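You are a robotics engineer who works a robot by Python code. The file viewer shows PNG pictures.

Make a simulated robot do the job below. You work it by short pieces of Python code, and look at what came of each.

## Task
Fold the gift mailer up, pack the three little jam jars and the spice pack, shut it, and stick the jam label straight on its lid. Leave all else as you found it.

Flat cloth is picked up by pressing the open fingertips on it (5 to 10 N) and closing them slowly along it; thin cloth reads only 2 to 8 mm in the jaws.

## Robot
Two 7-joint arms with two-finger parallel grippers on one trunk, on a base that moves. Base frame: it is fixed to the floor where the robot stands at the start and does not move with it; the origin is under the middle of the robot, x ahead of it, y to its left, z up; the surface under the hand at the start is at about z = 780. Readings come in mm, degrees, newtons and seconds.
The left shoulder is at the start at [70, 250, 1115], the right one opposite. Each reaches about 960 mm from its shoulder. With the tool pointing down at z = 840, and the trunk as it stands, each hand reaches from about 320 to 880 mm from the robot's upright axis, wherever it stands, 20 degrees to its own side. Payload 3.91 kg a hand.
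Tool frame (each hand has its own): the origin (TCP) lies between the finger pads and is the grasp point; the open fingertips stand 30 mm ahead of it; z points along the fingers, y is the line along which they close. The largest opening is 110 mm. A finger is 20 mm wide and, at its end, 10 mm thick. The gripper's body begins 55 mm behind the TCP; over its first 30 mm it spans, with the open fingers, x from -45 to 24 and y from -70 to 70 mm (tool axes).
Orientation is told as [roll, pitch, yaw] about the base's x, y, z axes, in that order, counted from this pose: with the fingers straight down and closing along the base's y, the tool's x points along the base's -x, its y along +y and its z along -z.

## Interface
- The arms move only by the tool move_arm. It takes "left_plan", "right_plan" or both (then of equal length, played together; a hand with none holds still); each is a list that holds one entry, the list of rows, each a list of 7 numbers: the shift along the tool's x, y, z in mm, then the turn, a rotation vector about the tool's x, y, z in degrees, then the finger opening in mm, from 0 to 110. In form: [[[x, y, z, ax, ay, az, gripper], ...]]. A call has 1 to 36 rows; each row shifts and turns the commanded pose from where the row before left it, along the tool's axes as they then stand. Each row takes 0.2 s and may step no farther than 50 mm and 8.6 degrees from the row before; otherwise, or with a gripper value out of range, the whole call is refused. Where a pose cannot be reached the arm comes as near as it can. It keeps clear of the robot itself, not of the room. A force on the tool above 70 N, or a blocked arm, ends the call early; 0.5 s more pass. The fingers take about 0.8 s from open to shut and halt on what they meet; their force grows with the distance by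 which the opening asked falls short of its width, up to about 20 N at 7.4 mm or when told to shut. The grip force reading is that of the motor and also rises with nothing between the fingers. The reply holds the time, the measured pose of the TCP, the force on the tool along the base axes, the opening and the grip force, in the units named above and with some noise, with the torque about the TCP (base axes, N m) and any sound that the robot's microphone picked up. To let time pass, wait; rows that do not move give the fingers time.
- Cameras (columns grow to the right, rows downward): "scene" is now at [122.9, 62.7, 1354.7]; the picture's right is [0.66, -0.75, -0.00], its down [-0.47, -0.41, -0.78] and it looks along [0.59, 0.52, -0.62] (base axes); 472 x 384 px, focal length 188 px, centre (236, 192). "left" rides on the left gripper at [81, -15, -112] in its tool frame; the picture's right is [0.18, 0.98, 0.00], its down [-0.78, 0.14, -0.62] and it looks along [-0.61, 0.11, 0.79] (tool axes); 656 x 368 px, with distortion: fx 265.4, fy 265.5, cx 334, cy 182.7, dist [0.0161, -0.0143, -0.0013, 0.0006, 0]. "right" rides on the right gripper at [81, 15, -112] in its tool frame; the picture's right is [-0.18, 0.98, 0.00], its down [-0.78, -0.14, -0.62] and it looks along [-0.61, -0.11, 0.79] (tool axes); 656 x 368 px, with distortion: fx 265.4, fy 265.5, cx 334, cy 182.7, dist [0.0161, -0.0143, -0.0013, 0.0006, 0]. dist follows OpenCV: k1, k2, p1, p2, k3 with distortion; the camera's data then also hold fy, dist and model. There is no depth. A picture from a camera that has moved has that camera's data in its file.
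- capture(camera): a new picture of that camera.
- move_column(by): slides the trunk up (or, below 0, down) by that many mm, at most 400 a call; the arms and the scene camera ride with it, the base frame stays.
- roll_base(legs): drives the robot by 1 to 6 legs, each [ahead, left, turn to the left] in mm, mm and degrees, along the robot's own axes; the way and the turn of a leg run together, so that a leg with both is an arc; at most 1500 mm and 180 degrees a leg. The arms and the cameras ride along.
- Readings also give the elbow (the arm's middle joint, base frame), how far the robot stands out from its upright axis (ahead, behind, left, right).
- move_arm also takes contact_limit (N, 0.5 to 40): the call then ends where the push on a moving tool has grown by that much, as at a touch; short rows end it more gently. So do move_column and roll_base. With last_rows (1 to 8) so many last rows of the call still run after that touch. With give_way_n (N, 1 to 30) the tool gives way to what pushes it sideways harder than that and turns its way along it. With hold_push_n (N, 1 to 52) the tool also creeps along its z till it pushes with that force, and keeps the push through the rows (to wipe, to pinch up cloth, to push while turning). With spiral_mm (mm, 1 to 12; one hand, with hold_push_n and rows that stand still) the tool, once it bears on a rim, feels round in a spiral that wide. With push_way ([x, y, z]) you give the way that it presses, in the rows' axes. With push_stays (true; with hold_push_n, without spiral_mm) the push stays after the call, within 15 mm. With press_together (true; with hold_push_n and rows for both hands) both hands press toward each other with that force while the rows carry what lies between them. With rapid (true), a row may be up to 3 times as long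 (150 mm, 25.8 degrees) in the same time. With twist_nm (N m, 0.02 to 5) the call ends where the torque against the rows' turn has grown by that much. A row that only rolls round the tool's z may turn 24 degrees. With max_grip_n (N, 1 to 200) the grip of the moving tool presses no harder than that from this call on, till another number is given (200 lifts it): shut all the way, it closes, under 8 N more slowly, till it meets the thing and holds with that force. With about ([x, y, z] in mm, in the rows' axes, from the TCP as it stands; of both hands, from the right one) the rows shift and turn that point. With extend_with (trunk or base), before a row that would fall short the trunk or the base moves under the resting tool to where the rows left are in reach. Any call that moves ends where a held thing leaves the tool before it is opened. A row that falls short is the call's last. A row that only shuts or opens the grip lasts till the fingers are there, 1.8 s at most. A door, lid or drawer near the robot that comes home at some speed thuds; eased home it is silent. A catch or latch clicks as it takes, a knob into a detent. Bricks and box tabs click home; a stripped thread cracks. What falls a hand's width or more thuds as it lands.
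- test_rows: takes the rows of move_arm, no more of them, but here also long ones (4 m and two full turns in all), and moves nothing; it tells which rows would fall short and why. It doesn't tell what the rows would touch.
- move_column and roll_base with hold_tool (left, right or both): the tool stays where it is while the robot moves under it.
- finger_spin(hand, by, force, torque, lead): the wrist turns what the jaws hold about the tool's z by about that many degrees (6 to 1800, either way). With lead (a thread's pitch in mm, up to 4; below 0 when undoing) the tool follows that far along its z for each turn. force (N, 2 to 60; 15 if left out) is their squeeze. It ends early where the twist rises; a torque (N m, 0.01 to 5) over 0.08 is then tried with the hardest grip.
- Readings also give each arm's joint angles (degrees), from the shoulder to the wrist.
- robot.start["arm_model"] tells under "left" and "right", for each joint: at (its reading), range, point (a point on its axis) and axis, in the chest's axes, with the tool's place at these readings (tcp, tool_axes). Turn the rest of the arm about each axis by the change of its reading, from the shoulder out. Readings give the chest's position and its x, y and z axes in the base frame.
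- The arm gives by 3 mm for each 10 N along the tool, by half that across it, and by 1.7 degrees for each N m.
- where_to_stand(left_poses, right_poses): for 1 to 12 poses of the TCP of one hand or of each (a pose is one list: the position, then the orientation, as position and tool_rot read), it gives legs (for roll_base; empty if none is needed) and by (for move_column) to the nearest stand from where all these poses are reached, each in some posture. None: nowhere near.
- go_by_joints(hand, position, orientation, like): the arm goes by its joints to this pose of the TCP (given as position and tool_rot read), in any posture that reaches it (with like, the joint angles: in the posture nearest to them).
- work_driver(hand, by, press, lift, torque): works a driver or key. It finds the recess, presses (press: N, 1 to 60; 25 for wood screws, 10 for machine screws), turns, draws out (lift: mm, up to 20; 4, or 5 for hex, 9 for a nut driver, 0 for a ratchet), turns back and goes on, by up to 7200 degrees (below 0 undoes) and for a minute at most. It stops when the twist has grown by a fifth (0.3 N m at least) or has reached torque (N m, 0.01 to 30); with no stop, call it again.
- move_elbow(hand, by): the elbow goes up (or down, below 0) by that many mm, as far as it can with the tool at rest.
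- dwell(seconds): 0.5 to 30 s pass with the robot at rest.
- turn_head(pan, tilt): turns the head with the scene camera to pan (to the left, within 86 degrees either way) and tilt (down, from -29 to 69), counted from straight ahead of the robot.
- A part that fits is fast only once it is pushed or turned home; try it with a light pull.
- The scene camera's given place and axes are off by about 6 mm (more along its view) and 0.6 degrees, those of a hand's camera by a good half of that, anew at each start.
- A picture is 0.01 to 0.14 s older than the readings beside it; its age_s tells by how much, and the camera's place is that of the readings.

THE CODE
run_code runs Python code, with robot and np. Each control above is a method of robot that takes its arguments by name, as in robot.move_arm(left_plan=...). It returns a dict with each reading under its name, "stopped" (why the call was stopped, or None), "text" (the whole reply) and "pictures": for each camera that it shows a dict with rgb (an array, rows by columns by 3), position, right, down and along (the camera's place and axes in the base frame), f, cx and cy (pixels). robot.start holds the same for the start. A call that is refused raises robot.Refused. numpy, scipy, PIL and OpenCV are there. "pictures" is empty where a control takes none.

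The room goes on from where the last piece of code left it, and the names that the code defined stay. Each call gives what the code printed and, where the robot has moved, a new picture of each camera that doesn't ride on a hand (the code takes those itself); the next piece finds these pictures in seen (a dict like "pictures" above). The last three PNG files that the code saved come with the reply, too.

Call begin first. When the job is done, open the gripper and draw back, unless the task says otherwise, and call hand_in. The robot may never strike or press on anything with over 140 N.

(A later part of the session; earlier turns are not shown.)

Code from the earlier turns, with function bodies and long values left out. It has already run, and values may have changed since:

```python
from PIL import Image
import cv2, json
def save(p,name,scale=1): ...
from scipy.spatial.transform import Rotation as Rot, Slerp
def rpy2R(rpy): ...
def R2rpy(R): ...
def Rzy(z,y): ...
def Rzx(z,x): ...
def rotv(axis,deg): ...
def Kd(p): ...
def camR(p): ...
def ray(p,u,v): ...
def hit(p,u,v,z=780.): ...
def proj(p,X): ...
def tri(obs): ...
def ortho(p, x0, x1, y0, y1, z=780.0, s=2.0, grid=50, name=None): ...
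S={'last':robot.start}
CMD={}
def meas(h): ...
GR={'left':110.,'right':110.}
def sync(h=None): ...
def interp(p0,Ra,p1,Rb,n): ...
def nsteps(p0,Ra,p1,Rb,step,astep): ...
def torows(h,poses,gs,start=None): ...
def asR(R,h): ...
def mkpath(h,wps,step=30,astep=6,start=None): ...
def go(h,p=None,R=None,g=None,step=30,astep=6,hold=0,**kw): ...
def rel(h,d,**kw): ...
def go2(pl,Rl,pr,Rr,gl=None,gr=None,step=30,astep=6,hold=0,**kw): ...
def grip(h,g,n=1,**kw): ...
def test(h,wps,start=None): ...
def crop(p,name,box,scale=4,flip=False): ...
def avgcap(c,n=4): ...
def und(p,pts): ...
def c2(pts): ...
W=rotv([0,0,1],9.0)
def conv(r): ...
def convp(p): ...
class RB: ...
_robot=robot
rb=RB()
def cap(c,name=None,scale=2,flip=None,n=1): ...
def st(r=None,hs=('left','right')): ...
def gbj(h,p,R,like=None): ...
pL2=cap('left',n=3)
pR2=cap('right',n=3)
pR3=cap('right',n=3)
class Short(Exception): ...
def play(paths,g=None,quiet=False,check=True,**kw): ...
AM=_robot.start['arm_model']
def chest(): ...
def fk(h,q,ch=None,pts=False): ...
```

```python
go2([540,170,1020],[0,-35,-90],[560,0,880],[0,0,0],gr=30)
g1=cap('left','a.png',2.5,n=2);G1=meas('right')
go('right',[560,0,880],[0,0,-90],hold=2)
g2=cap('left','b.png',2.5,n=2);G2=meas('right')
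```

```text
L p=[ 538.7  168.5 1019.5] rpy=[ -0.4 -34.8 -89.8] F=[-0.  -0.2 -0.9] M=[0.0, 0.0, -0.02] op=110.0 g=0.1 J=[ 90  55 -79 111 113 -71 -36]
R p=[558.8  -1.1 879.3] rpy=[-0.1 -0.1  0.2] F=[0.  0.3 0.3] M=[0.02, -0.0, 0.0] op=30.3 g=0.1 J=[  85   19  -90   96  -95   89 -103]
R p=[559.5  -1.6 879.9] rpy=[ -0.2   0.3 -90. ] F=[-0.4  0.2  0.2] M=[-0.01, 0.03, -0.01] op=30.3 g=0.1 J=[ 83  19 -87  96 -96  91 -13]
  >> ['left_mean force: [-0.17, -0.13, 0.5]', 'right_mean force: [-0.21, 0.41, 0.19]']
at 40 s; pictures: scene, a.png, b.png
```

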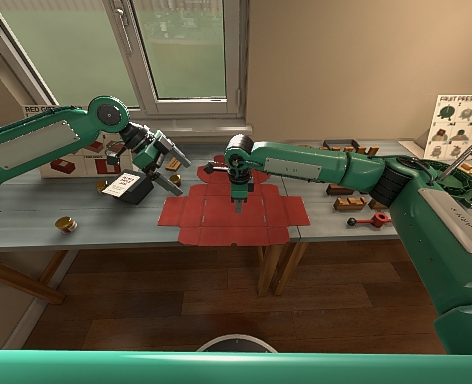

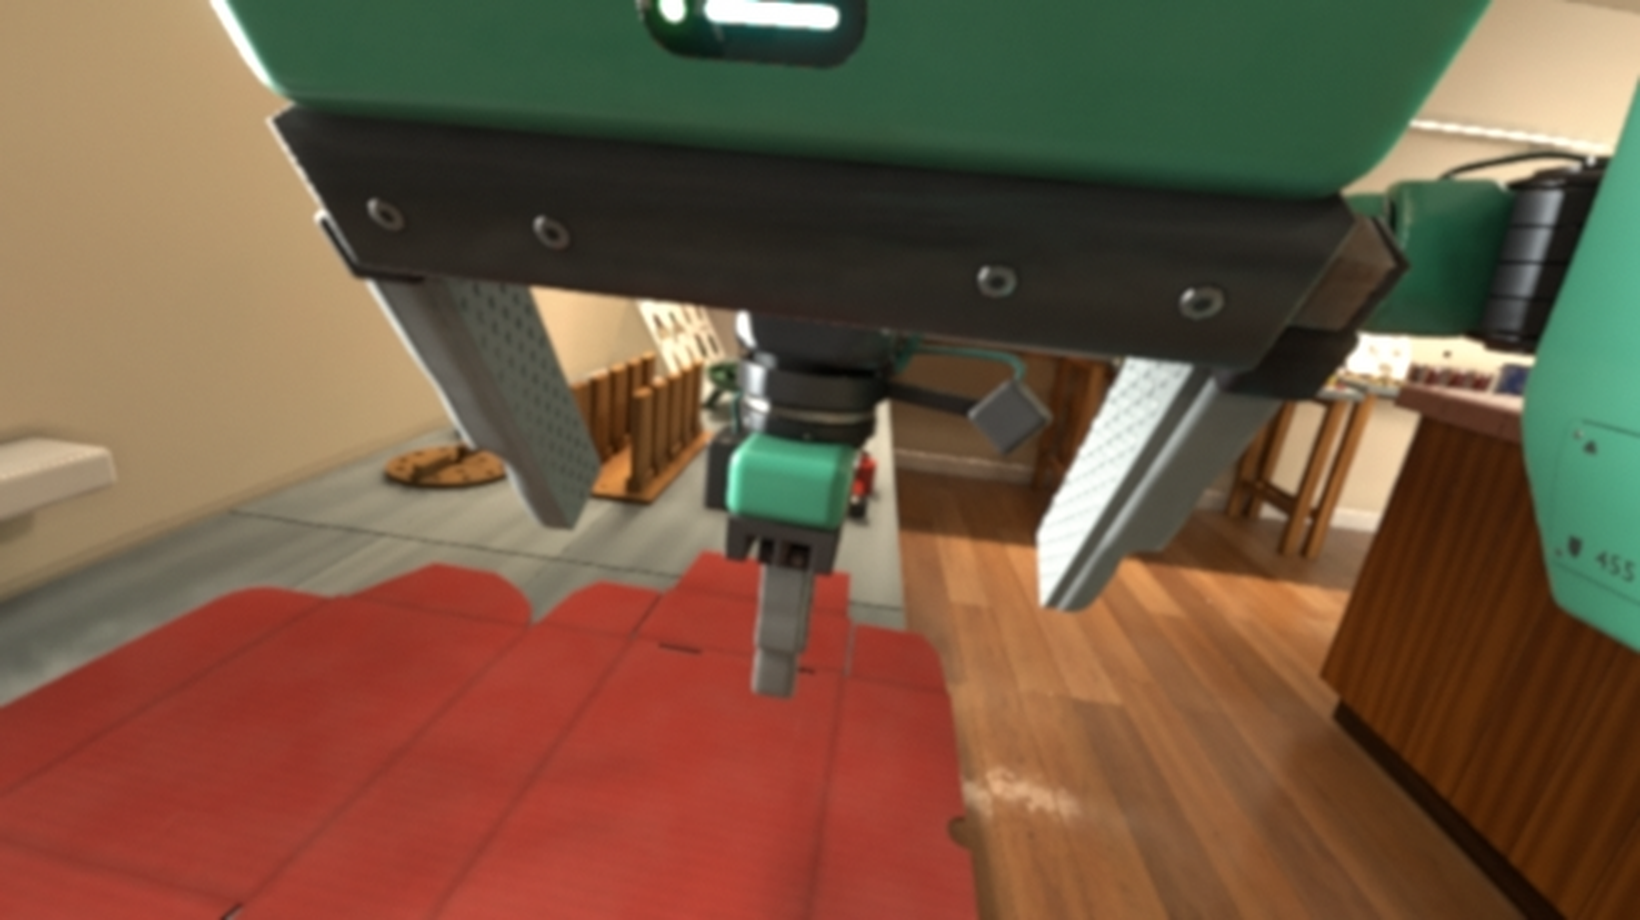

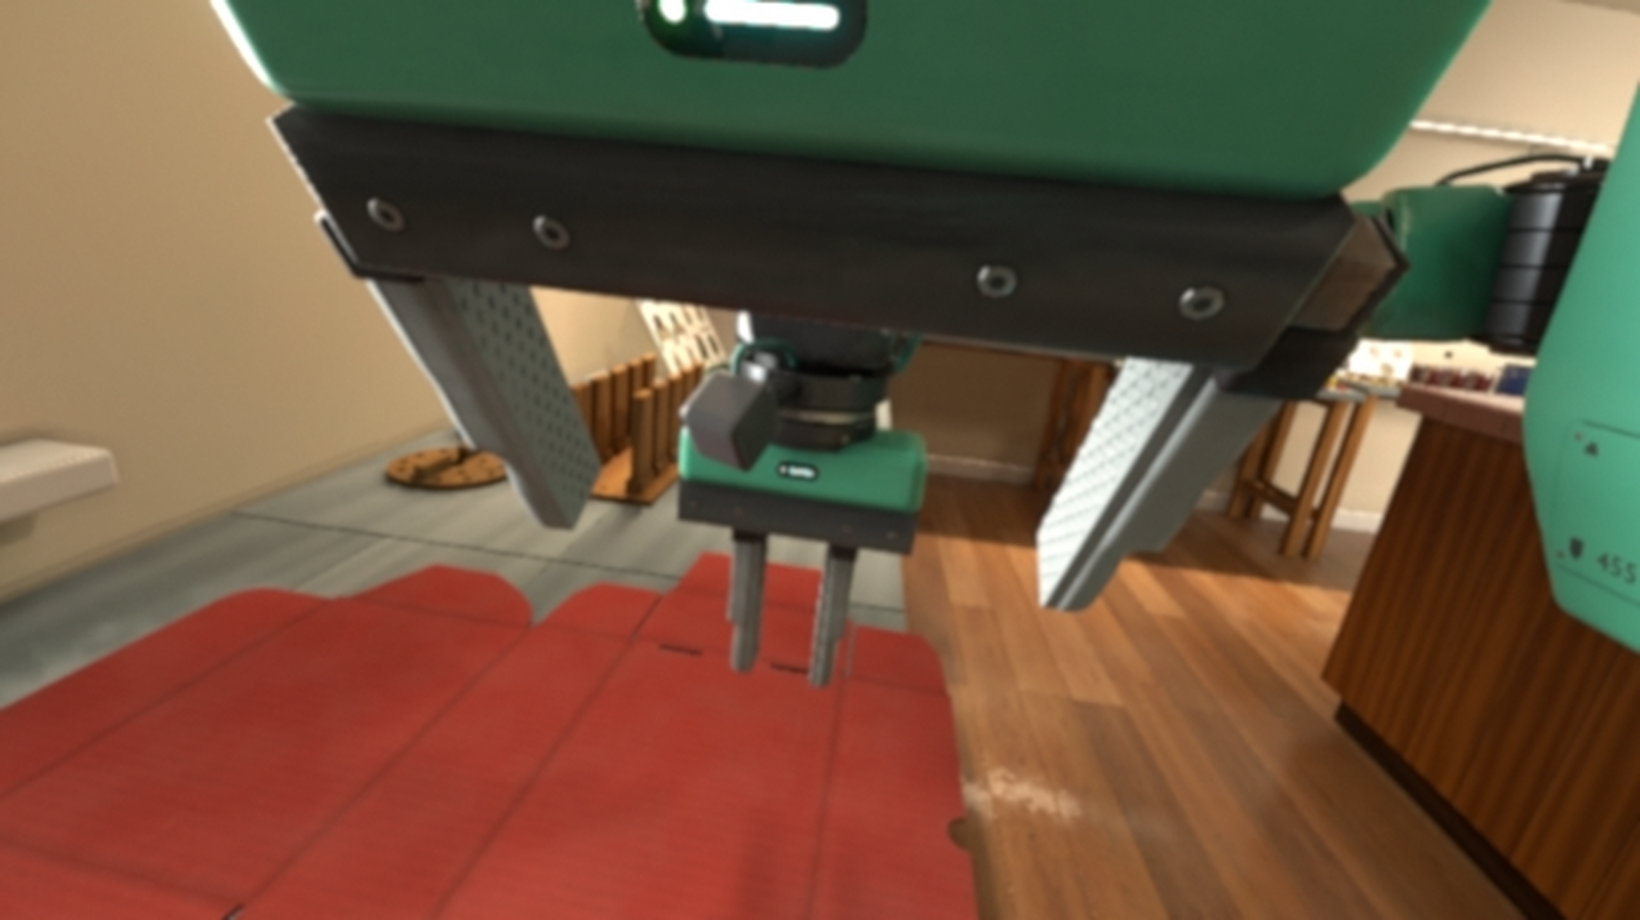

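```python
def rect(p,o,a,b,a0,a1,b0,b1,s=4,grid=20,name=None):
    o=np.array(o,float);a=np.array(a,float);b=np.array(b,float)
    A,B=np.meshgrid(np.arange(a0,a1,1/s),np.arange(b1,b0,-1/s))
    uv=proj(p,o+A.reshape(-1,1)*a+B.reshape(-1,1)*b).astype(np.float32)
    im=cv2.remap(p['rgb'],uv[:,0].reshape(A.shape),uv[:,1].reshape(A.shape),cv2.INTER_CUBIC)
    if grid:
        for y in np.arange(np.ceil(b0/grid)*grid,b1,grid):
            r=int(round((b1-y)*s));cv2.putText(im,str(int(y)),(2,r+4),0,0.4,(255,255,0),1)
            for x in np.arange(np.ceil(a0/grid)*grid,a1,grid): cv2.drawMarker(im,(int(round((x-a0)*s)),r),(0,255,255),cv2.MARKER_CROSS,5,1)
        for x in np.arange(np.ceil(a0/grid)*grid,a1,grid): cv2.putText(im,str(int(x)),(int(round((x-a0)*s))-10,12),0,0.4,(255,255,0),1)
    if name: Image.fromarray(im).save(name)
    return im
i1=rect(g1,G1[0]+[0,20,0],G1[1][:,0],-G1[1][:,2],-70,130,-50,170)
i2=rect(g2,G2[0]+[0,10,0],-G2[1][:,1],-G2[1][:,2],-90,90,-50,170)
Image.fromarray(np.hstack([i1,i2])).save('a.png')
```

```text
at 40 s; pictures: a.png
```

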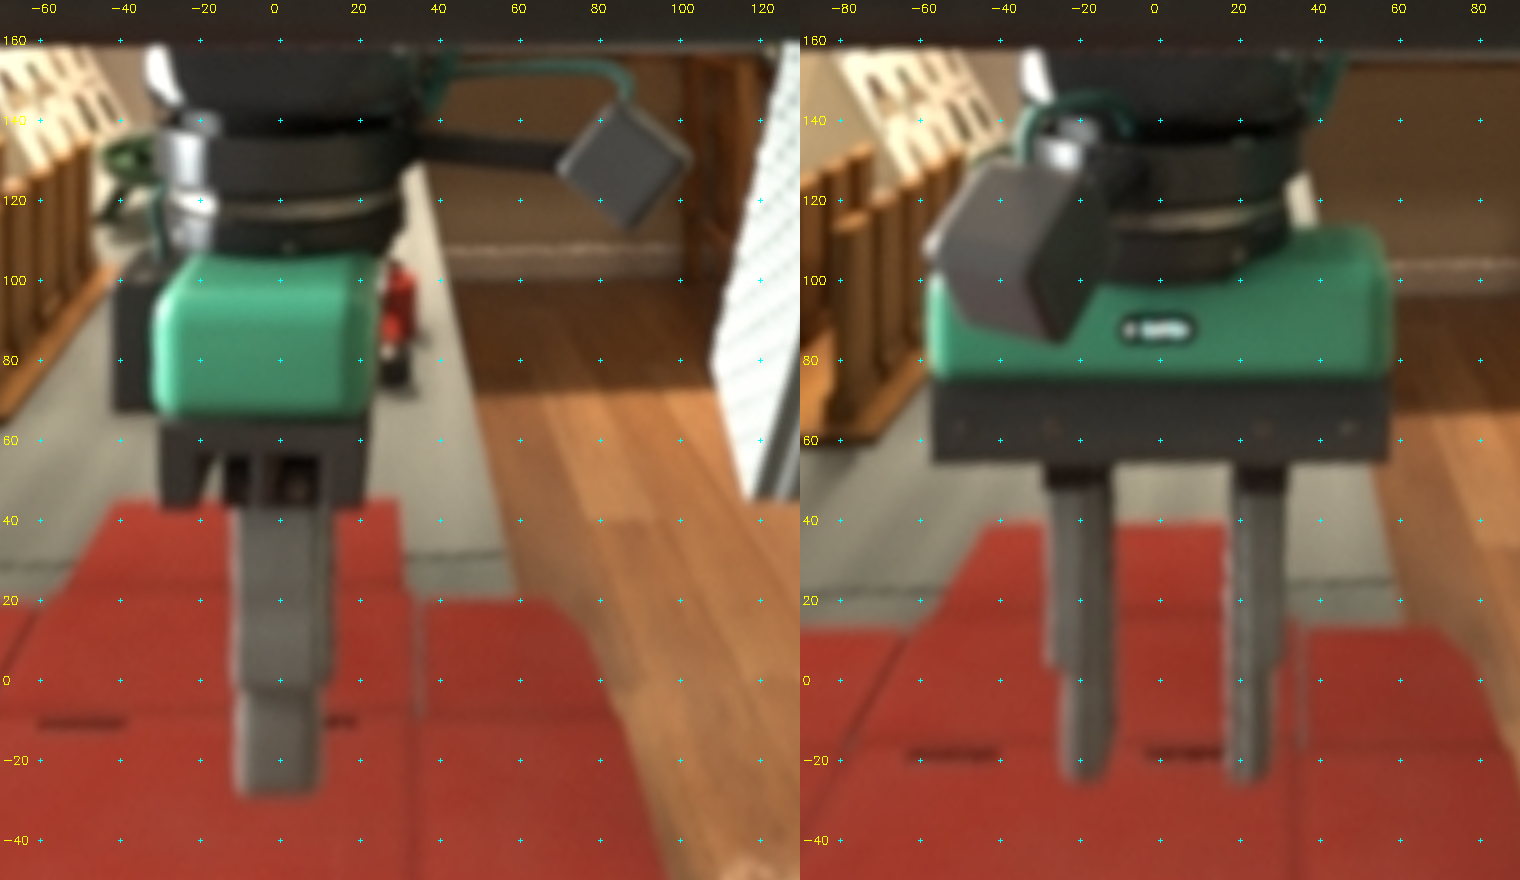

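```python
go2([480,250,1020],[0,0,-30],[560,-200,950],[0,0,0],gl=0,gr=0,quiet=True)
r=rb.roll_base(legs=[[70,10,0]]);sync();print(r['robot x, y, heading']);st()
def fmean(h,t=0.6):
    r=rb.dwell(seconds=t);return W.T@np.array(r[h+'_mean force']),meas(h)[0]
def touch(h,d,lim=3,step=2,quiet=False,**kw):
    r=go(h,CMD[h][0]+np.array(d,float),step=step,contact_limit=lim,quiet=True,**kw)
    f,p=fmean(h);
    if not quiet: print('touch',h,p,'F',f,'hit' if r['stopped'] else 'NO HIT')
    return p,f,bool(r['stopped'])
go('right',[720,-250,830],[0,0,0],quiet=True)
touch('right',[0,0,-30])
```

```text
[68.6, 19.3, 9.0]
L p=[ 549.1  259.3 1021.2] rpy=[  0.1   0.2 -30.2] F=[-0.1  0.  -0.1] M=[0.0, -0.04, -0.01] op=0.0 g=13.0 J=[103  56 -89 121 102 -96  35]
R p=[ 628.5 -190.9  949.7] rpy=[ 0.1  0.1 -0.1] F=[-1.3 -0.3 -0.1] M=[-0.0, -0.02, 0.0] op=0.2 g=15.5 J=[  88   45  -83  108  -90   95 -118]
R p=[ 720.9 -249.7  809.4] rpy=[ 0.1  0.2 -0.1] F=[0.6 0.  0.2] M=[0.01, -0.0, 0.0] op=0.2 g=15.7 J=[  77   42  -87   87  -99   83 -135]
STOPPED: stopped in row 12 (right hand): the force on the tool changed by as much as was asked; the commanded pose now lies on the row's line, as far along as the tool got
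  >> ["stopped in row 12 (right hand): the force on the tool changed by as much as was asked; the commanded pose now lies on the row's line, as far along as the tool got"]
touch right [ 720.9 -249.7  809.4] F [-0.1  0.   0.2] hit
at 51 s; pictures: scene
```

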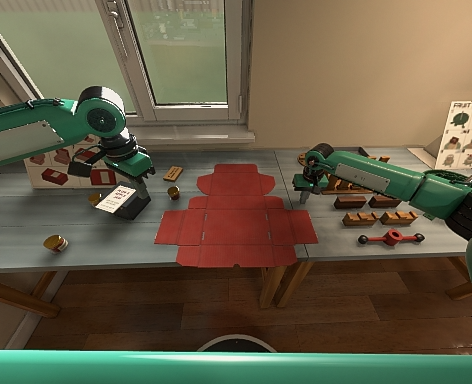

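```python
def stiff(h,d=[0,0,-1],n=3,ds=0.8):
    p0=CMD[h][0].copy();out=[]
    for i in range(n+1):
        if i: go(h,p0+np.array(d)*ds*i,quiet=True)
        f,p=fmean(h);print('  cmd',CMD[h][0],'meas',p,'F',f)
    go(h,p0,quiet=True)
stiff('right')
rel('right',[0,0,20],quiet=True)
go('right',[720,-60,830],quiet=True)
touch('right',[0,0,-25]);stiff('right');rel('right',[0,0,60],quiet=True)
go('right',[700,-250,880],quiet=True)
go('left',[608,60,830],[0,0,0],quiet=True)
touch('left',[0,0,-25]);stiff('left');st()
```

```text
cmd [ 720.9 -249.7  809.4] meas [ 720.9 -249.7  809.5] F [-0.1 -0.3  0.2]
  cmd [ 720.9 -249.7  808.6] meas [ 720.8 -249.6  809.4] F [0.6 0.1 2.3]
  cmd [ 720.9 -249.7  807.8] meas [ 720.8 -249.6  809.4] F [ 0.2 -0.7  4.3]
  cmd [ 720.9 -249.7  807. ] meas [ 720.8 -249.6  809.4] F [-0.1 -1.2  6.6]
R p=[719.3 -60.7 813.6] rpy=[ 0.1  0.1 -0.1] F=[-0.4 -1.   0.8] M=[-0.02, -0.01, 0.02] op=0.2 g=16.1 J=[  78   22  -88   81 -101   86 -121]
STOPPED: stopped in row 12 (right hand): the force on the tool changed by as much as was asked; the commanded pose now lies on the row's line, as far along as the tool got
  >> ["stopped in row 12 (right hand): the force on the tool changed by as much as was asked; the commanded pose now lies on the row's line, as far along as the tool got"]
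touch right [719.3 -60.7 813.6] F [0.2 0.4 0.1] hit
  cmd [719.3 -60.7 813.6] meas [719.3 -60.7 813.6] F [0.4 0.4 0.1]
  cmd [719.3 -60.7 812.8] meas [719.3 -60.4 813.6] F [ 0.  -1.   2.1]
  cmd [719.3 -60.7 812. ] meas [719.3 -60.4 813.6] F [ 0.3 -2.   4.4]
  cmd [719.3 -60.7 811.2] meas [719.2 -60.4 813.5] F [-0.6 -2.2  6.7]
L p=[607.8  59.3 812.4] rpy=[0.1 0.1 0. ] F=[-0.1  0.3  0.2] M=[0.02, -0.03, -0.03] op=0.0 g=13.8 J=[ 84  25 -99 102  82 -80  78]
STOPPED: stopped in row 11 (left hand): the force on the tool changed by as much as was asked; the commanded pose now lies on the row's line, as far along as the tool got
  >> ["stopped in row 11 (left hand): the force on the tool changed by as much as was asked; the commanded pose now lies on the row's line, as far along as the tool got"]
touch left [607.7  59.2 812.4] F [-0.1  0.2 -0.1] hit
  cmd [607.8  59.3 812.4] meas [607.7  59.2 812.5] F [-0.1  0.1  0.1]
  cmd [607.8  59.3 811.6] meas [607.8  59.4 812.3] F [ 0.5 -0.9  1.8]
  cmd [607.8  59.3 810.8] meas [607.8  59.4 812.3] F [ 0.4 -0.7  4.8]
  cmd [607.8  59.3 810. ] meas [607.9  59.3 812.2] F [-2.8 -0.2  7.2]
L p=[609.3  59.  813.1] rpy=[0.1 0.1 0. ] F=[ 0.1 -0.1  0. ] M=[0.0, 0.0, 0.01] op=0.0 g=13.8 J=[ 84  25 -99 102  82 -80  78]
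R p=[ 699.9 -251.2  878.9] rpy=[ 0.2  0.2 -0.1] F=[ 0.1 -0.7  0.1] M=[-0.01, 0.01, 0.0] op=0.2 g=16.3 J=[  81   46  -83   93  -96   90 -132]
at 79 s; pictures: scene
```

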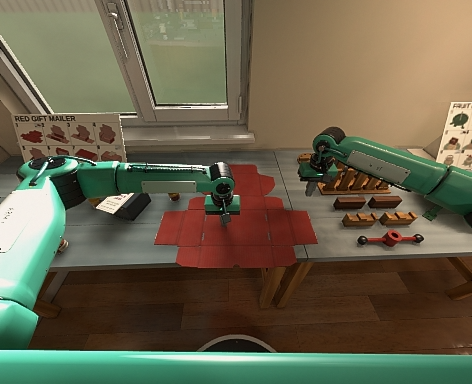

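```python
def mir(pts): return [(u,-v) for u,v in pts]
# name:(parent, hinge point, hinge axis (positive = folds up/in), polygon)
PAN={'base':(None,None,None,[(-76.5,-119.5),(76.5,-119.5),(76.5,119.5),(-76.5,119.5)]),
'F':('base',(-76.5,0),(0,1,0),[(-76.5,117.5),(-152.5,117.5),(-152.5,10),(-142.5,0),(-152.5,-10),(-152.5,-117.5),(-76.5,-117.5)]),
'B':('base',(76.5,0),(0,-1,0),[(76.5,117.5),(152,117.5),(152,-117.5),(76.5,-117.5)]),
'lid':('B',(152,0),(0,-1,0),[(152,110.5),(302,110.5),(302,-110.5),(152,-110.5)]),
'T':('lid',(302,0),(0,-1,0),[(302,105),(355,105),(366,98),(371,85),(371,-85),(366,-98),(355,-105),(302,-105)])}
for s,sg in(('L',1),('R',-1)):
    m=(lambda x:x) if sg>0 else mir
    PAN['FE'+s]=('F',(0,117.5*sg),(sg,0,0),m([(-79.5,117.5),(-79.5,186),(-83,190),(-134,190),(-146,166),(-150,117.5)]))
    PAN['BE'+s]=('B',(0,117.5*sg),(sg,0,0),m([(79.5,117.5),(79.5,186),(83,190),(134,190),(146,166),(150,117.5)]))
    PAN['S'+s]=('base',(0,119.5*sg),(sg,0,0),m([(-77,119.5),(-77,196),(77,196),(77,119.5)]))
    PAN['P'+s]=('S'+s,(0,196*sg),(sg,0,0),m([(-73,196),(-73,204),(73,204),(73,196)]))
    PAN['I'+s]=('P'+s,(0,204*sg),(sg,0,0),m([(-73,204),(-71,276),(-53,276),(-53,279.5),(-28,279.5),(-28,276),(28,276),(28,279.5),(53,279.5),(53,276),(71,276),(73,204)]))
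    PAN['D'+s]=('lid',(0,110.5*sg),(sg,0,0),m([(154,110.5),(158,126),(172,145),(195,164),(218,176),(271,176),(294,110.5)]))
ANG={k:0. for k in PAN}
BOX={'x':608.,'y':15.5,'z':782.,'yaw':0.8}
def frames(ang=None,box=None):
    a=dict(ANG);a.update(ang or {});b=dict(BOX);b.update(box or {})
    Fm={'base':(rotv([0,0,1],b['yaw']),np.array([b['x'],b['y'],b['z']]))}
    for k,(par,hp,ax,poly) in PAN.items():
        if par is None: continue
        R,t=Fm[par];Ri=rotv(ax,a[k]);c=np.array([*hp,0.])
        Fm[k]=(R@Ri,t+R@(c-Ri@c))
    return Fm
def pt(k,u,v,w=0,ang=None,box=None):
    R,t=frames(ang,box)[k];return t+R@np.array([u,v,w],float)
def bx(u,v,w=0): return pt('base',u,v,w)
def polys(ang=None,box=None):
    Fm=frames(ang,box);return {k:np.array([[u,v,0] for u,v in PAN[k][3]])@Fm[k][0].T+Fm[k][1] for k in PAN}
def overlay(p,name,ang=None,box=None,scale=2.5,flip=None,only=None,cropbox=None,pts=None):
    im=cv2.resize(p['rgb'],None,fx=scale,fy=scale,interpolation=cv2.INTER_CUBIC)
    for k,Q in polys(ang,box).items():
        if only and k not in only: continue
        for i in range(len(Q)):
            L=np.linspace(Q[i],Q[(i+1)%len(Q)],8);uv=(proj(p,L)+0.5)*scale-0.5
            for j in range(7):
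                if np.abs(uv[j:j+2]).max()<5000: cv2.line(im,tuple(int(x) for x in (uv[j]*8).round()),tuple(int(x) for x in (uv[j+1]*8).round()),(0,255,255),1,cv2.LINE_AA,3)
    if pts is not None:
        for uv in (proj(p,pts)+0.5)*scale-0.5: cv2.drawMarker(im,(int(round(uv[0])),int(round(uv[1]))),(255,255,0),cv2.MARKER_CROSS,9,1)
    if flip or (flip is None and 'dist' in p and p['down'][2]>0): im=im[::-1,::-1]
    if cropbox: im=im[int(cropbox[1]*scale):int(cropbox[3]*scale),int(cropbox[0]*scale):int(cropbox[2]*scale)]
    if name: Image.fromarray(np.ascontiguousarray(im)).save(name)
    return im
overlay(pL2,'a.png');overlay(pR2,'b.png');overlay(pR3,'c.png')
```

```text
at 79 s; pictures: a.png, b.png, c.png
```

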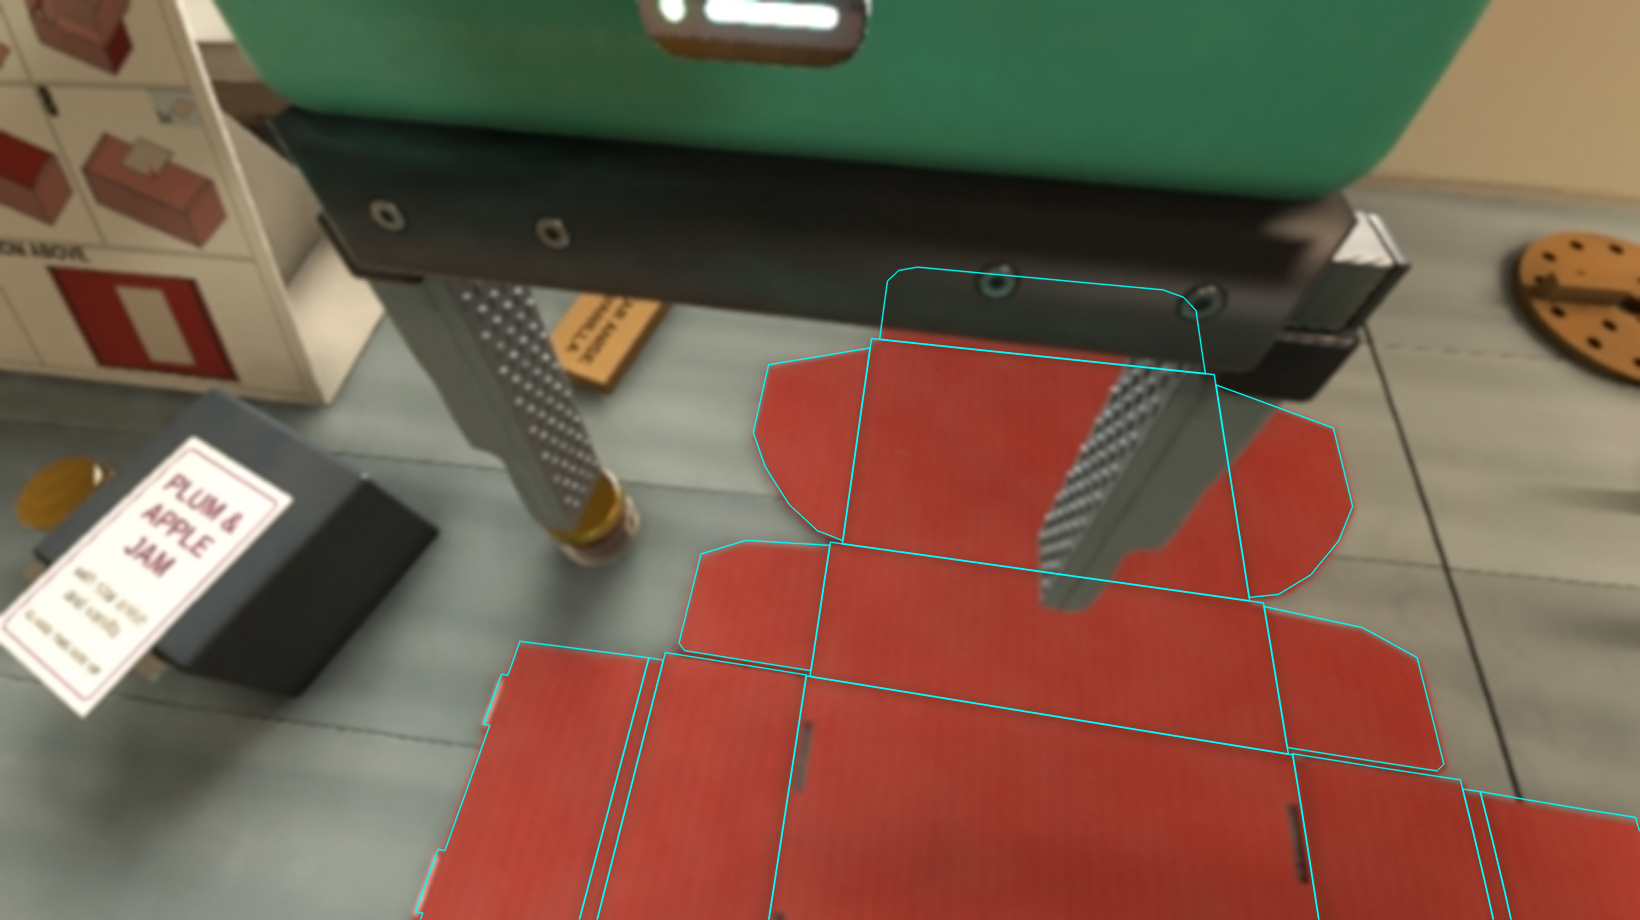

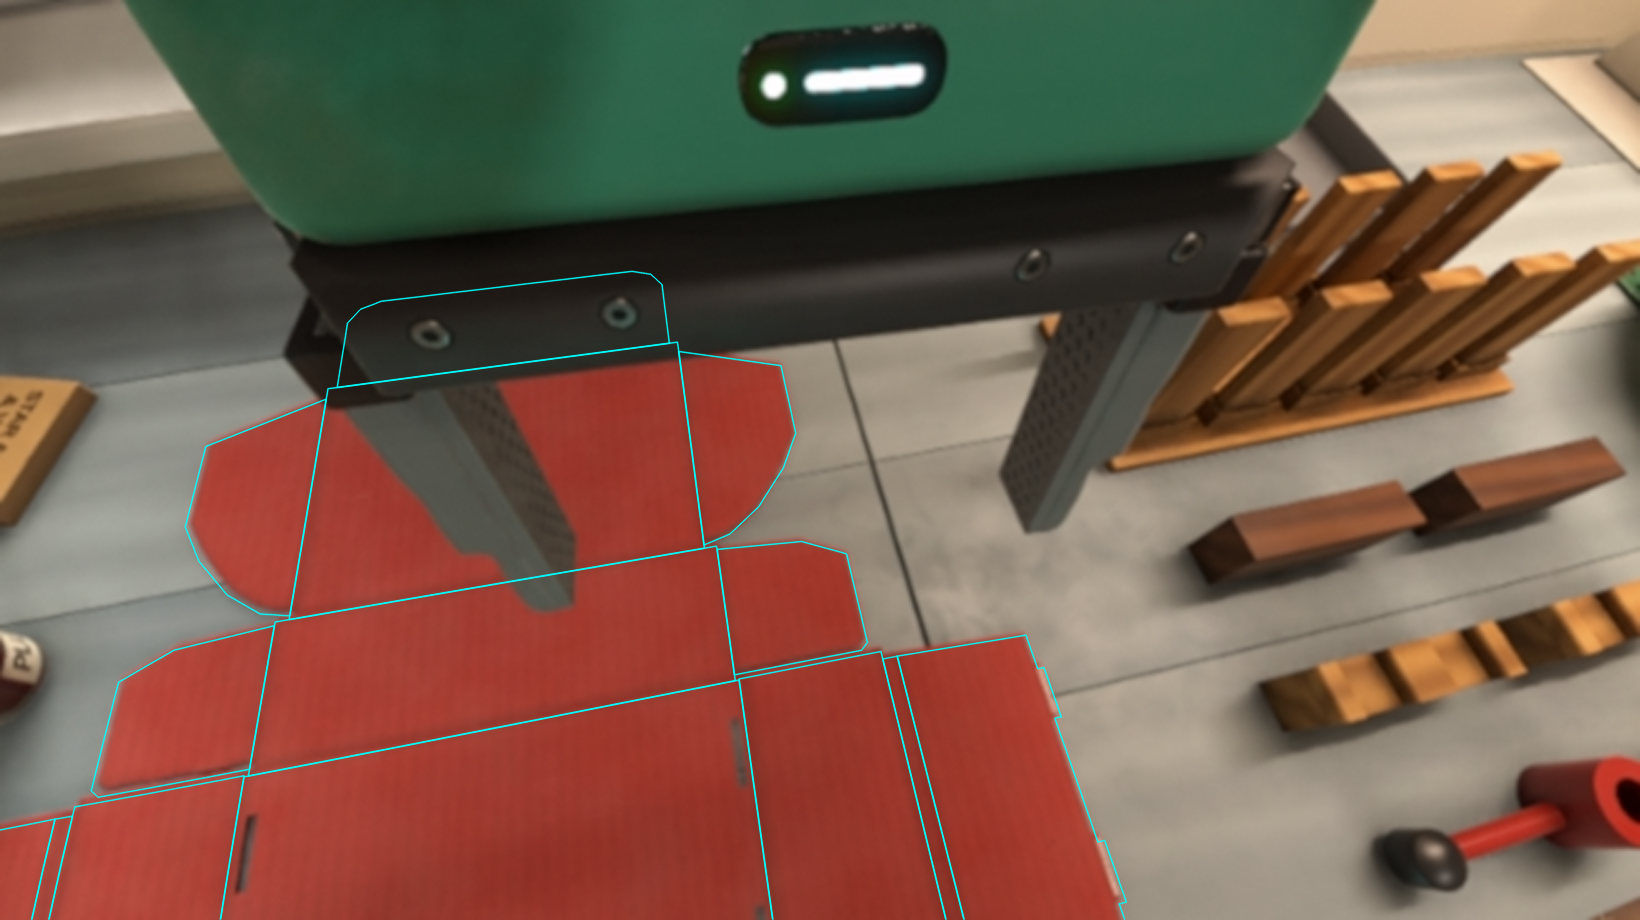

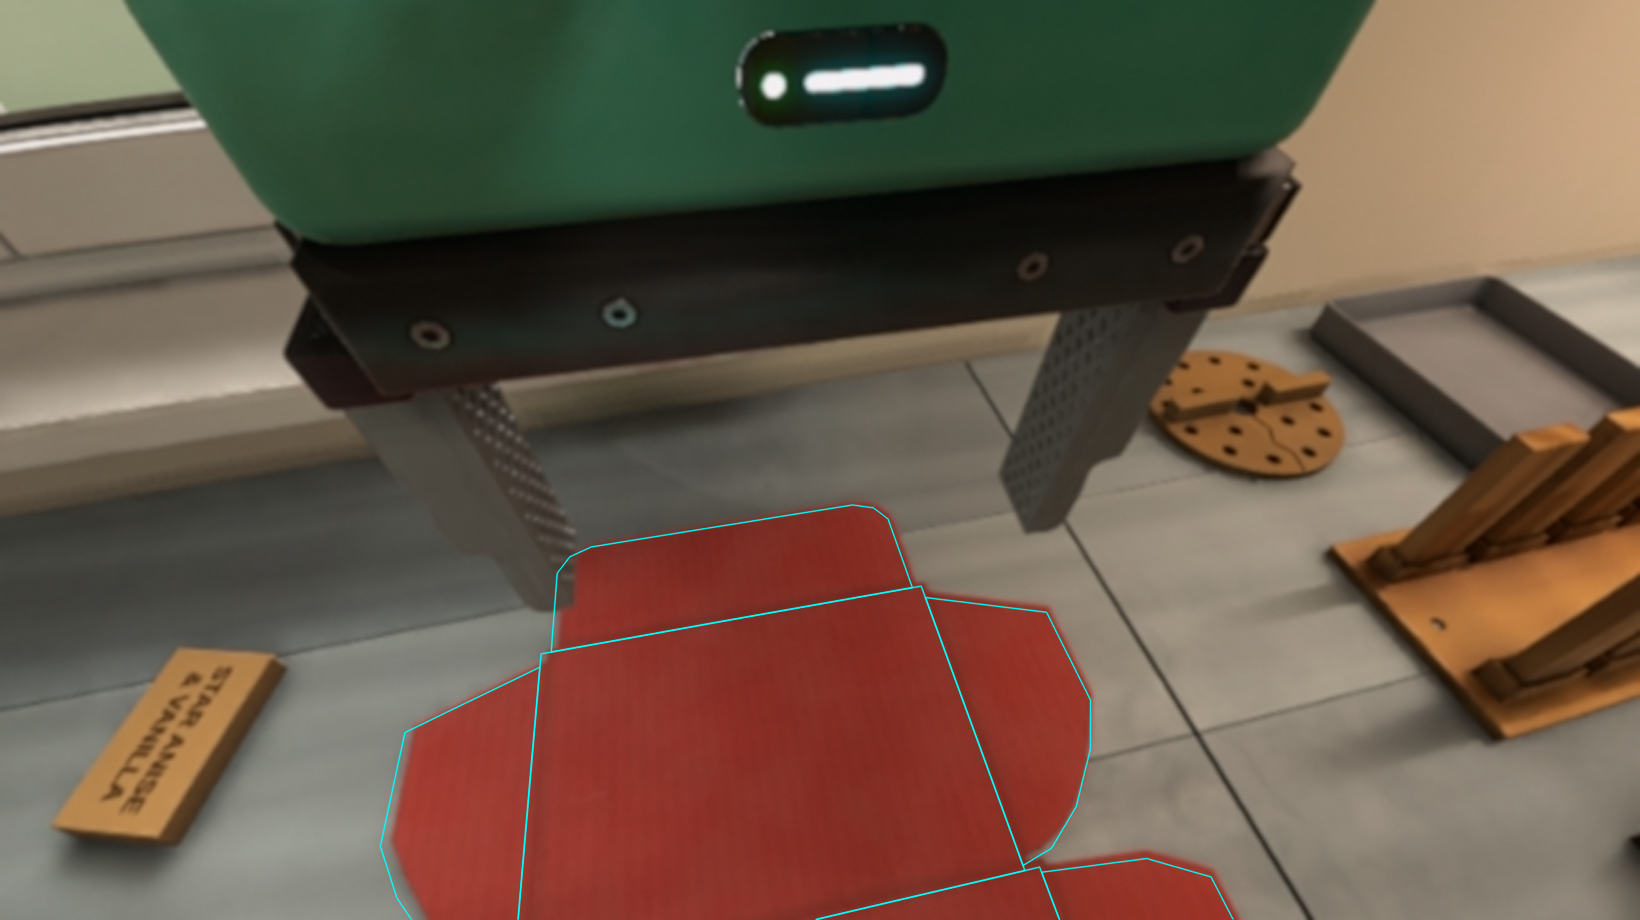

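```python
def tcp(tip,R,off=(0,0,30)): return np.array(tip,float)-R@np.array(off,float)
def dirv(az,tilt):
    # direction leaning 'tilt' degrees from straight down towards azimuth az
    a,t=np.radians(az),np.radians(tilt);return np.array([np.sin(t)*np.cos(a),np.sin(t)*np.sin(a),-np.cos(t)])
def lowest(R,g=0):
    c=np.array([[x,y,30] for x in(-10,10) for y in(-g/2-10,g/2+10)]);return (c@R.T)[:,2].min()
def press(h,F=8,depth=25):
    r=go(h,CMD[h][0]+[0,0,-depth],step=2.5,contact_limit=3,quiet=True) 
    assert r['stopped'],'no contact'
    z=CMD[h][0][2]+lowest(CMD[h][1],GR[h])
    go(h,CMD[h][0]+[0,0,-F/3.0],quiet=True,check=False)
    f,p=fmean(h);print('press',h,'surface z',round(z,1),'F',f,'p',p);return z
_st=st
def st(r=None,hs=('left','right')):
    r=r or S['last']
    for h in hs:
        print(f"{h[0].upper()} p={np.array(r[h+'_position'])} rpy={np.array(r[h+'_tool_rot'])} F={np.array(r[h+'_contact_force'])} op={r[h+'_opening']} g={r[h+'_grip_force']} J={np.array(r[h+'_joint angles']).round().astype(int)} el={np.array(r[h+'_elbow']).round().astype(int)}")
    if r.get('stopped'): print('STOPPED:',r['stopped'][:90])
    extra=[l for l in r['text'].split('\n') if l.split(':')[0] not in _robot.start.keys() and not l.startswith('at ') and not l.startswith('stopped in') and 'joints allow a turn' not in l and 'mean force' not in l]
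    if extra: print('  >>',extra)
rel('left',[0,0,25],quiet=True)
RL=Rzx(dirv(-90,20),[0,1,0])
go('left',tcp([632,85,800],RL),RL)
press('left')
RR=Rzx(dirv(0,50),[-1,0,0])
test('right',[(tcp([440,-20,850],RR),RR),(tcp([435,-20,757],RR),RR),(tcp([462,-20,757],RR),RR),(tcp([560,-20,830],RR),RR)])
```

```text
L p=[632.9  95.4 828.2] rpy=[  0.4 -20.  -90.2] F=[-0.4 -0.3 -0.1] op=0.0 g=13.5 J=[ 81  38 -95 104  89 -63 -26] el=[ 467  487 1067]
L p=[631.8  94.7 814.7] rpy=[  0.4 -20.  -90. ] F=[0.  0.2 0.3] op=0.0 g=13.7 J=[ 80  37 -96 103  88 -62 -26] el=[ 461  487 1060]
STOPPED: stopped in row 7 (left hand): the force on the tool changed by as much as was asked; the c
press left surface z 783.0 F [-0.2 -0.8  5.6] p [631.7  94.9 814.5]
every row is in reach
at 87 s; pictures: scene
```

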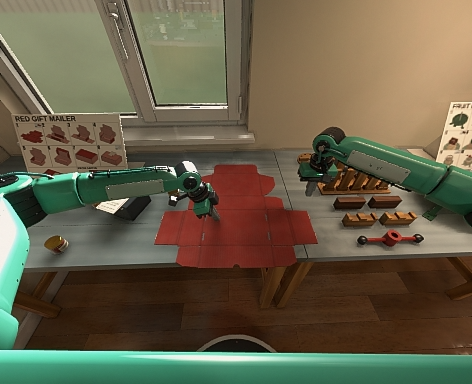

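```python
rel('left',[0,0,-1.2],quiet=True)
A=(-10,0,30)
go('right',tcp([440,-60,880],RR,A),RR)
go('right',tcp([435,-25,760],RR,A),RR,step=20)
print(fmean('left'))
overlay(cap('left'),'a.png',scale=2);overlay(cap('right'),'b.png',scale=2)
```

```text
Traceback (most recent call last):
  File "code20", line 3, in <module>
    go('right',tcp([440,-60,880],RR,A),RR)
    ~~^^^^^^^^^^^^^^^^^^^^^^^^^^^^^^^^^^^^
  File "code3", line 45, in go
    return play({h:path},{h:g} if g is not None else None,**kw)
  File "code13", line 14, in play
    if 'every row is in reach' not in t: raise Short(t)
                                         ^^^^^^^^^^^^^^
Short: right hand would fall short: row 9, 10, 11, 12 (row 9: joint 4 at its end (1 is at the shoulder); short by 7.0 mm and 1.0 degrees; the last pose is in reach with the trunk moved by 100.0 mm; with extend_with the robot looks for a place from which the rows are in reach)
at 87 s; pictures: scene
```

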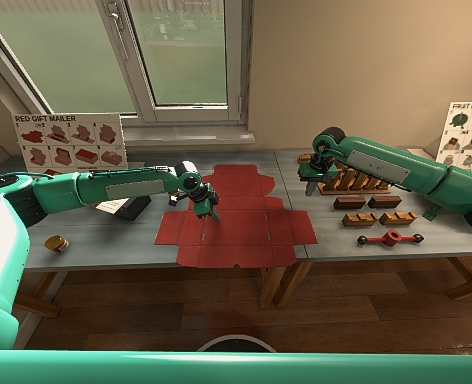

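```python
rel('left',[0,0,15],quiet=True)
r=rb.move_column(by=100);sync()
go('left',tcp([632,85,800],RL),RL)
press('left',F=10)
go('right',tcp([440,-60,860],RR,A),RR)
go('right',tcp([435,-25,760],RR,A),RR,step=20)
print(fmean('left'))
overlay(cap('left'),'a.png',scale=2);overlay(cap('right'),'b.png',scale=2)
```

```text
L p=[632.5  94.2 827.4] rpy=[ -0.  -20.2 -90.1] F=[ 0.9 -0.  -0.6] op=0.0 g=14.2 J=[ 73  35 -98  97  83 -56 -29] el=[ 465  472 1117]
L p=[631.5  94.7 815.2] rpy=[ -0.  -20.2 -90. ] F=[ 0.6  0.5 -0.3] op=0.0 g=13.1 J=[ 72  35 -99  96  82 -55 -29] el=[ 461  473 1107]
STOPPED: stopped in row 7 (left hand): the force on the tool changed by as much as was asked; the c
press left surface z 783.6 F [-0.9  1.4  9. ] p [631.4  94.6 815. ]
R p=[409.5 -58.4 872.5] rpy=[  0.2 -50.4   0.2] F=[0.2 0.6 0.2] op=0.2 g=15.4 J=[  79    8 -134  139 -164  112  -38] el=[ 532 -280 1128]
R p=[404.9 -23.3 772.5] rpy=[  0.2 -50.4   0.2] F=[-0.5  0.3 -0.4] op=0.2 g=15.8 J=[  73   -3 -143  123 -165  105  -30] el=[ 515 -212 1086]
(array([-1. , -0.4,  8.3]), array([631.4,  94.7, 815. ]))
at 100 s; pictures: scene, a.png, b.png
```

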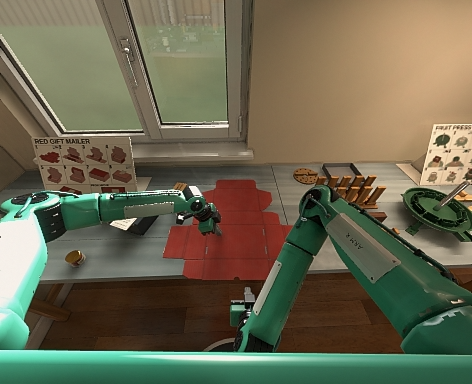

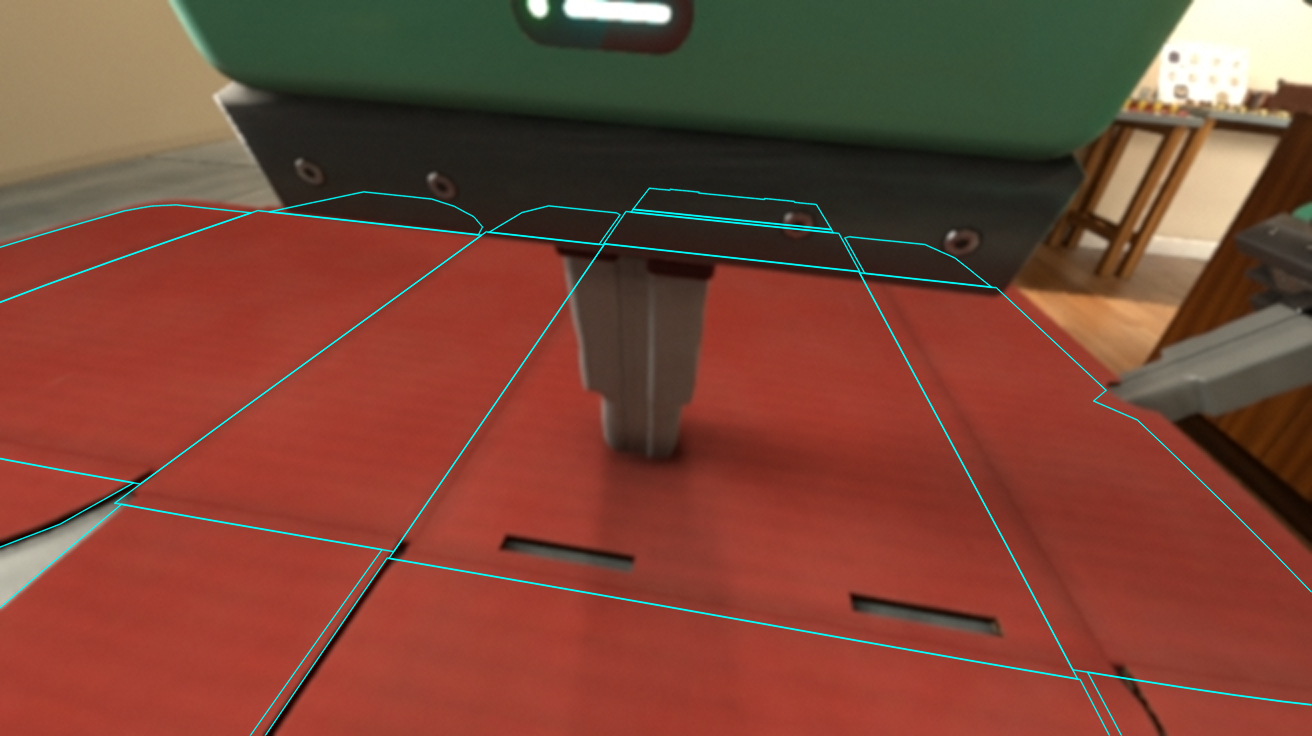

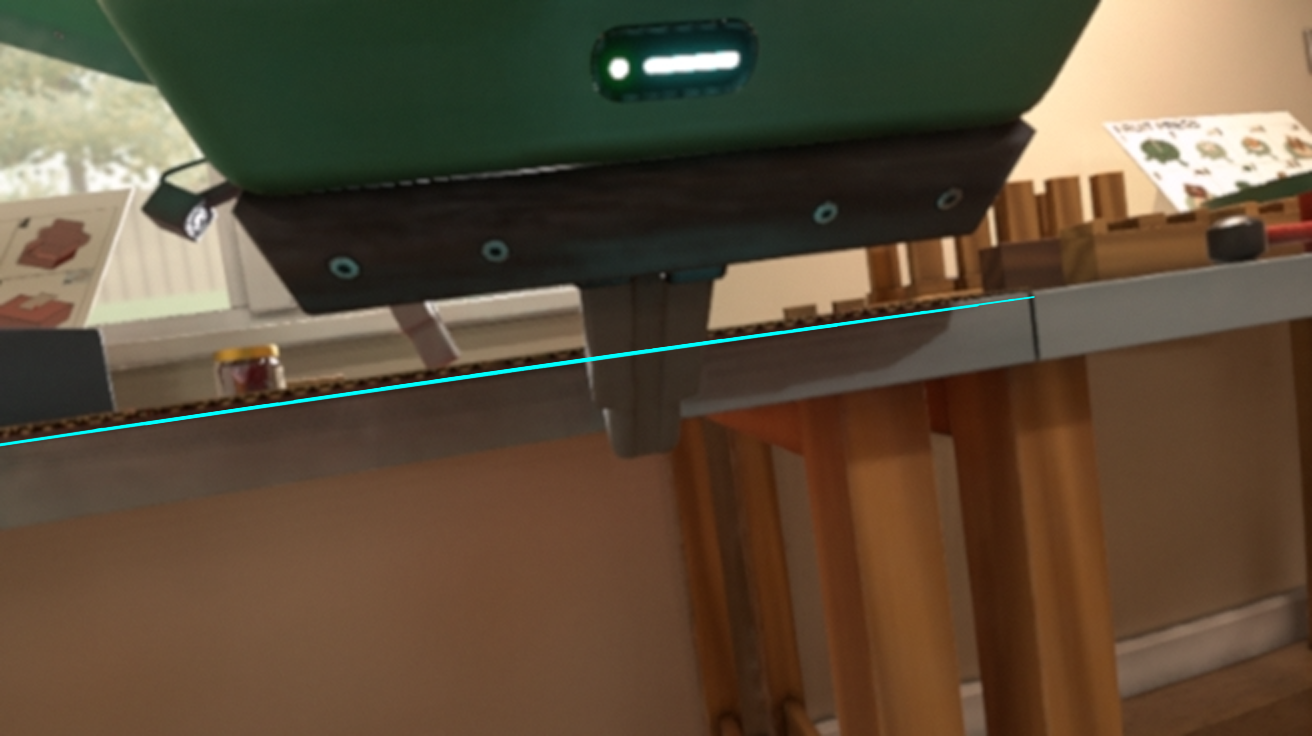

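```python
def arcF(th,r=63,y=-25): 
    t=np.radians(th);return np.array([532-r*np.cos(t),y,781+r*np.sin(t)])
def along(h,pts,R,off,step=6,**kw):
    return play({h:mkpath(h,[(tcp(p,R,off),R) for p in pts],step=step)},**kw)
along('right',[[464,-25,765]],RR,A,step=10,quiet=True)
for a,b in[(-10,20),(20,50)]:
    along('right',[arcF(t) for t in np.arange(a,b+1,5)],RR,A,quiet=True)
    print(b,fmean('right',1.5))
im1=overlay(cap('left'),None,{'F':50},scale=2,only=['F','FEL','FER'])
along('right',[arcF(t) for t in np.arange(45,-11,-5)],RR,A,quiet=True)
im2=overlay(cap('left'),None,{'F':20},scale=2,only=['F','FEL','FER'])
Image.fromarray(np.vstack([im1,im2])).save('a.png');cap('right','b.png')
```

```text
20 (array([-2.5, -1. , -3.1]), array([443. , -23. , 815.2]))
50 (array([-3.4, -1.2, -3.8]), array([462.4, -23.2, 841.9]))
at 111 s; pictures: scene, a.png, b.png
```

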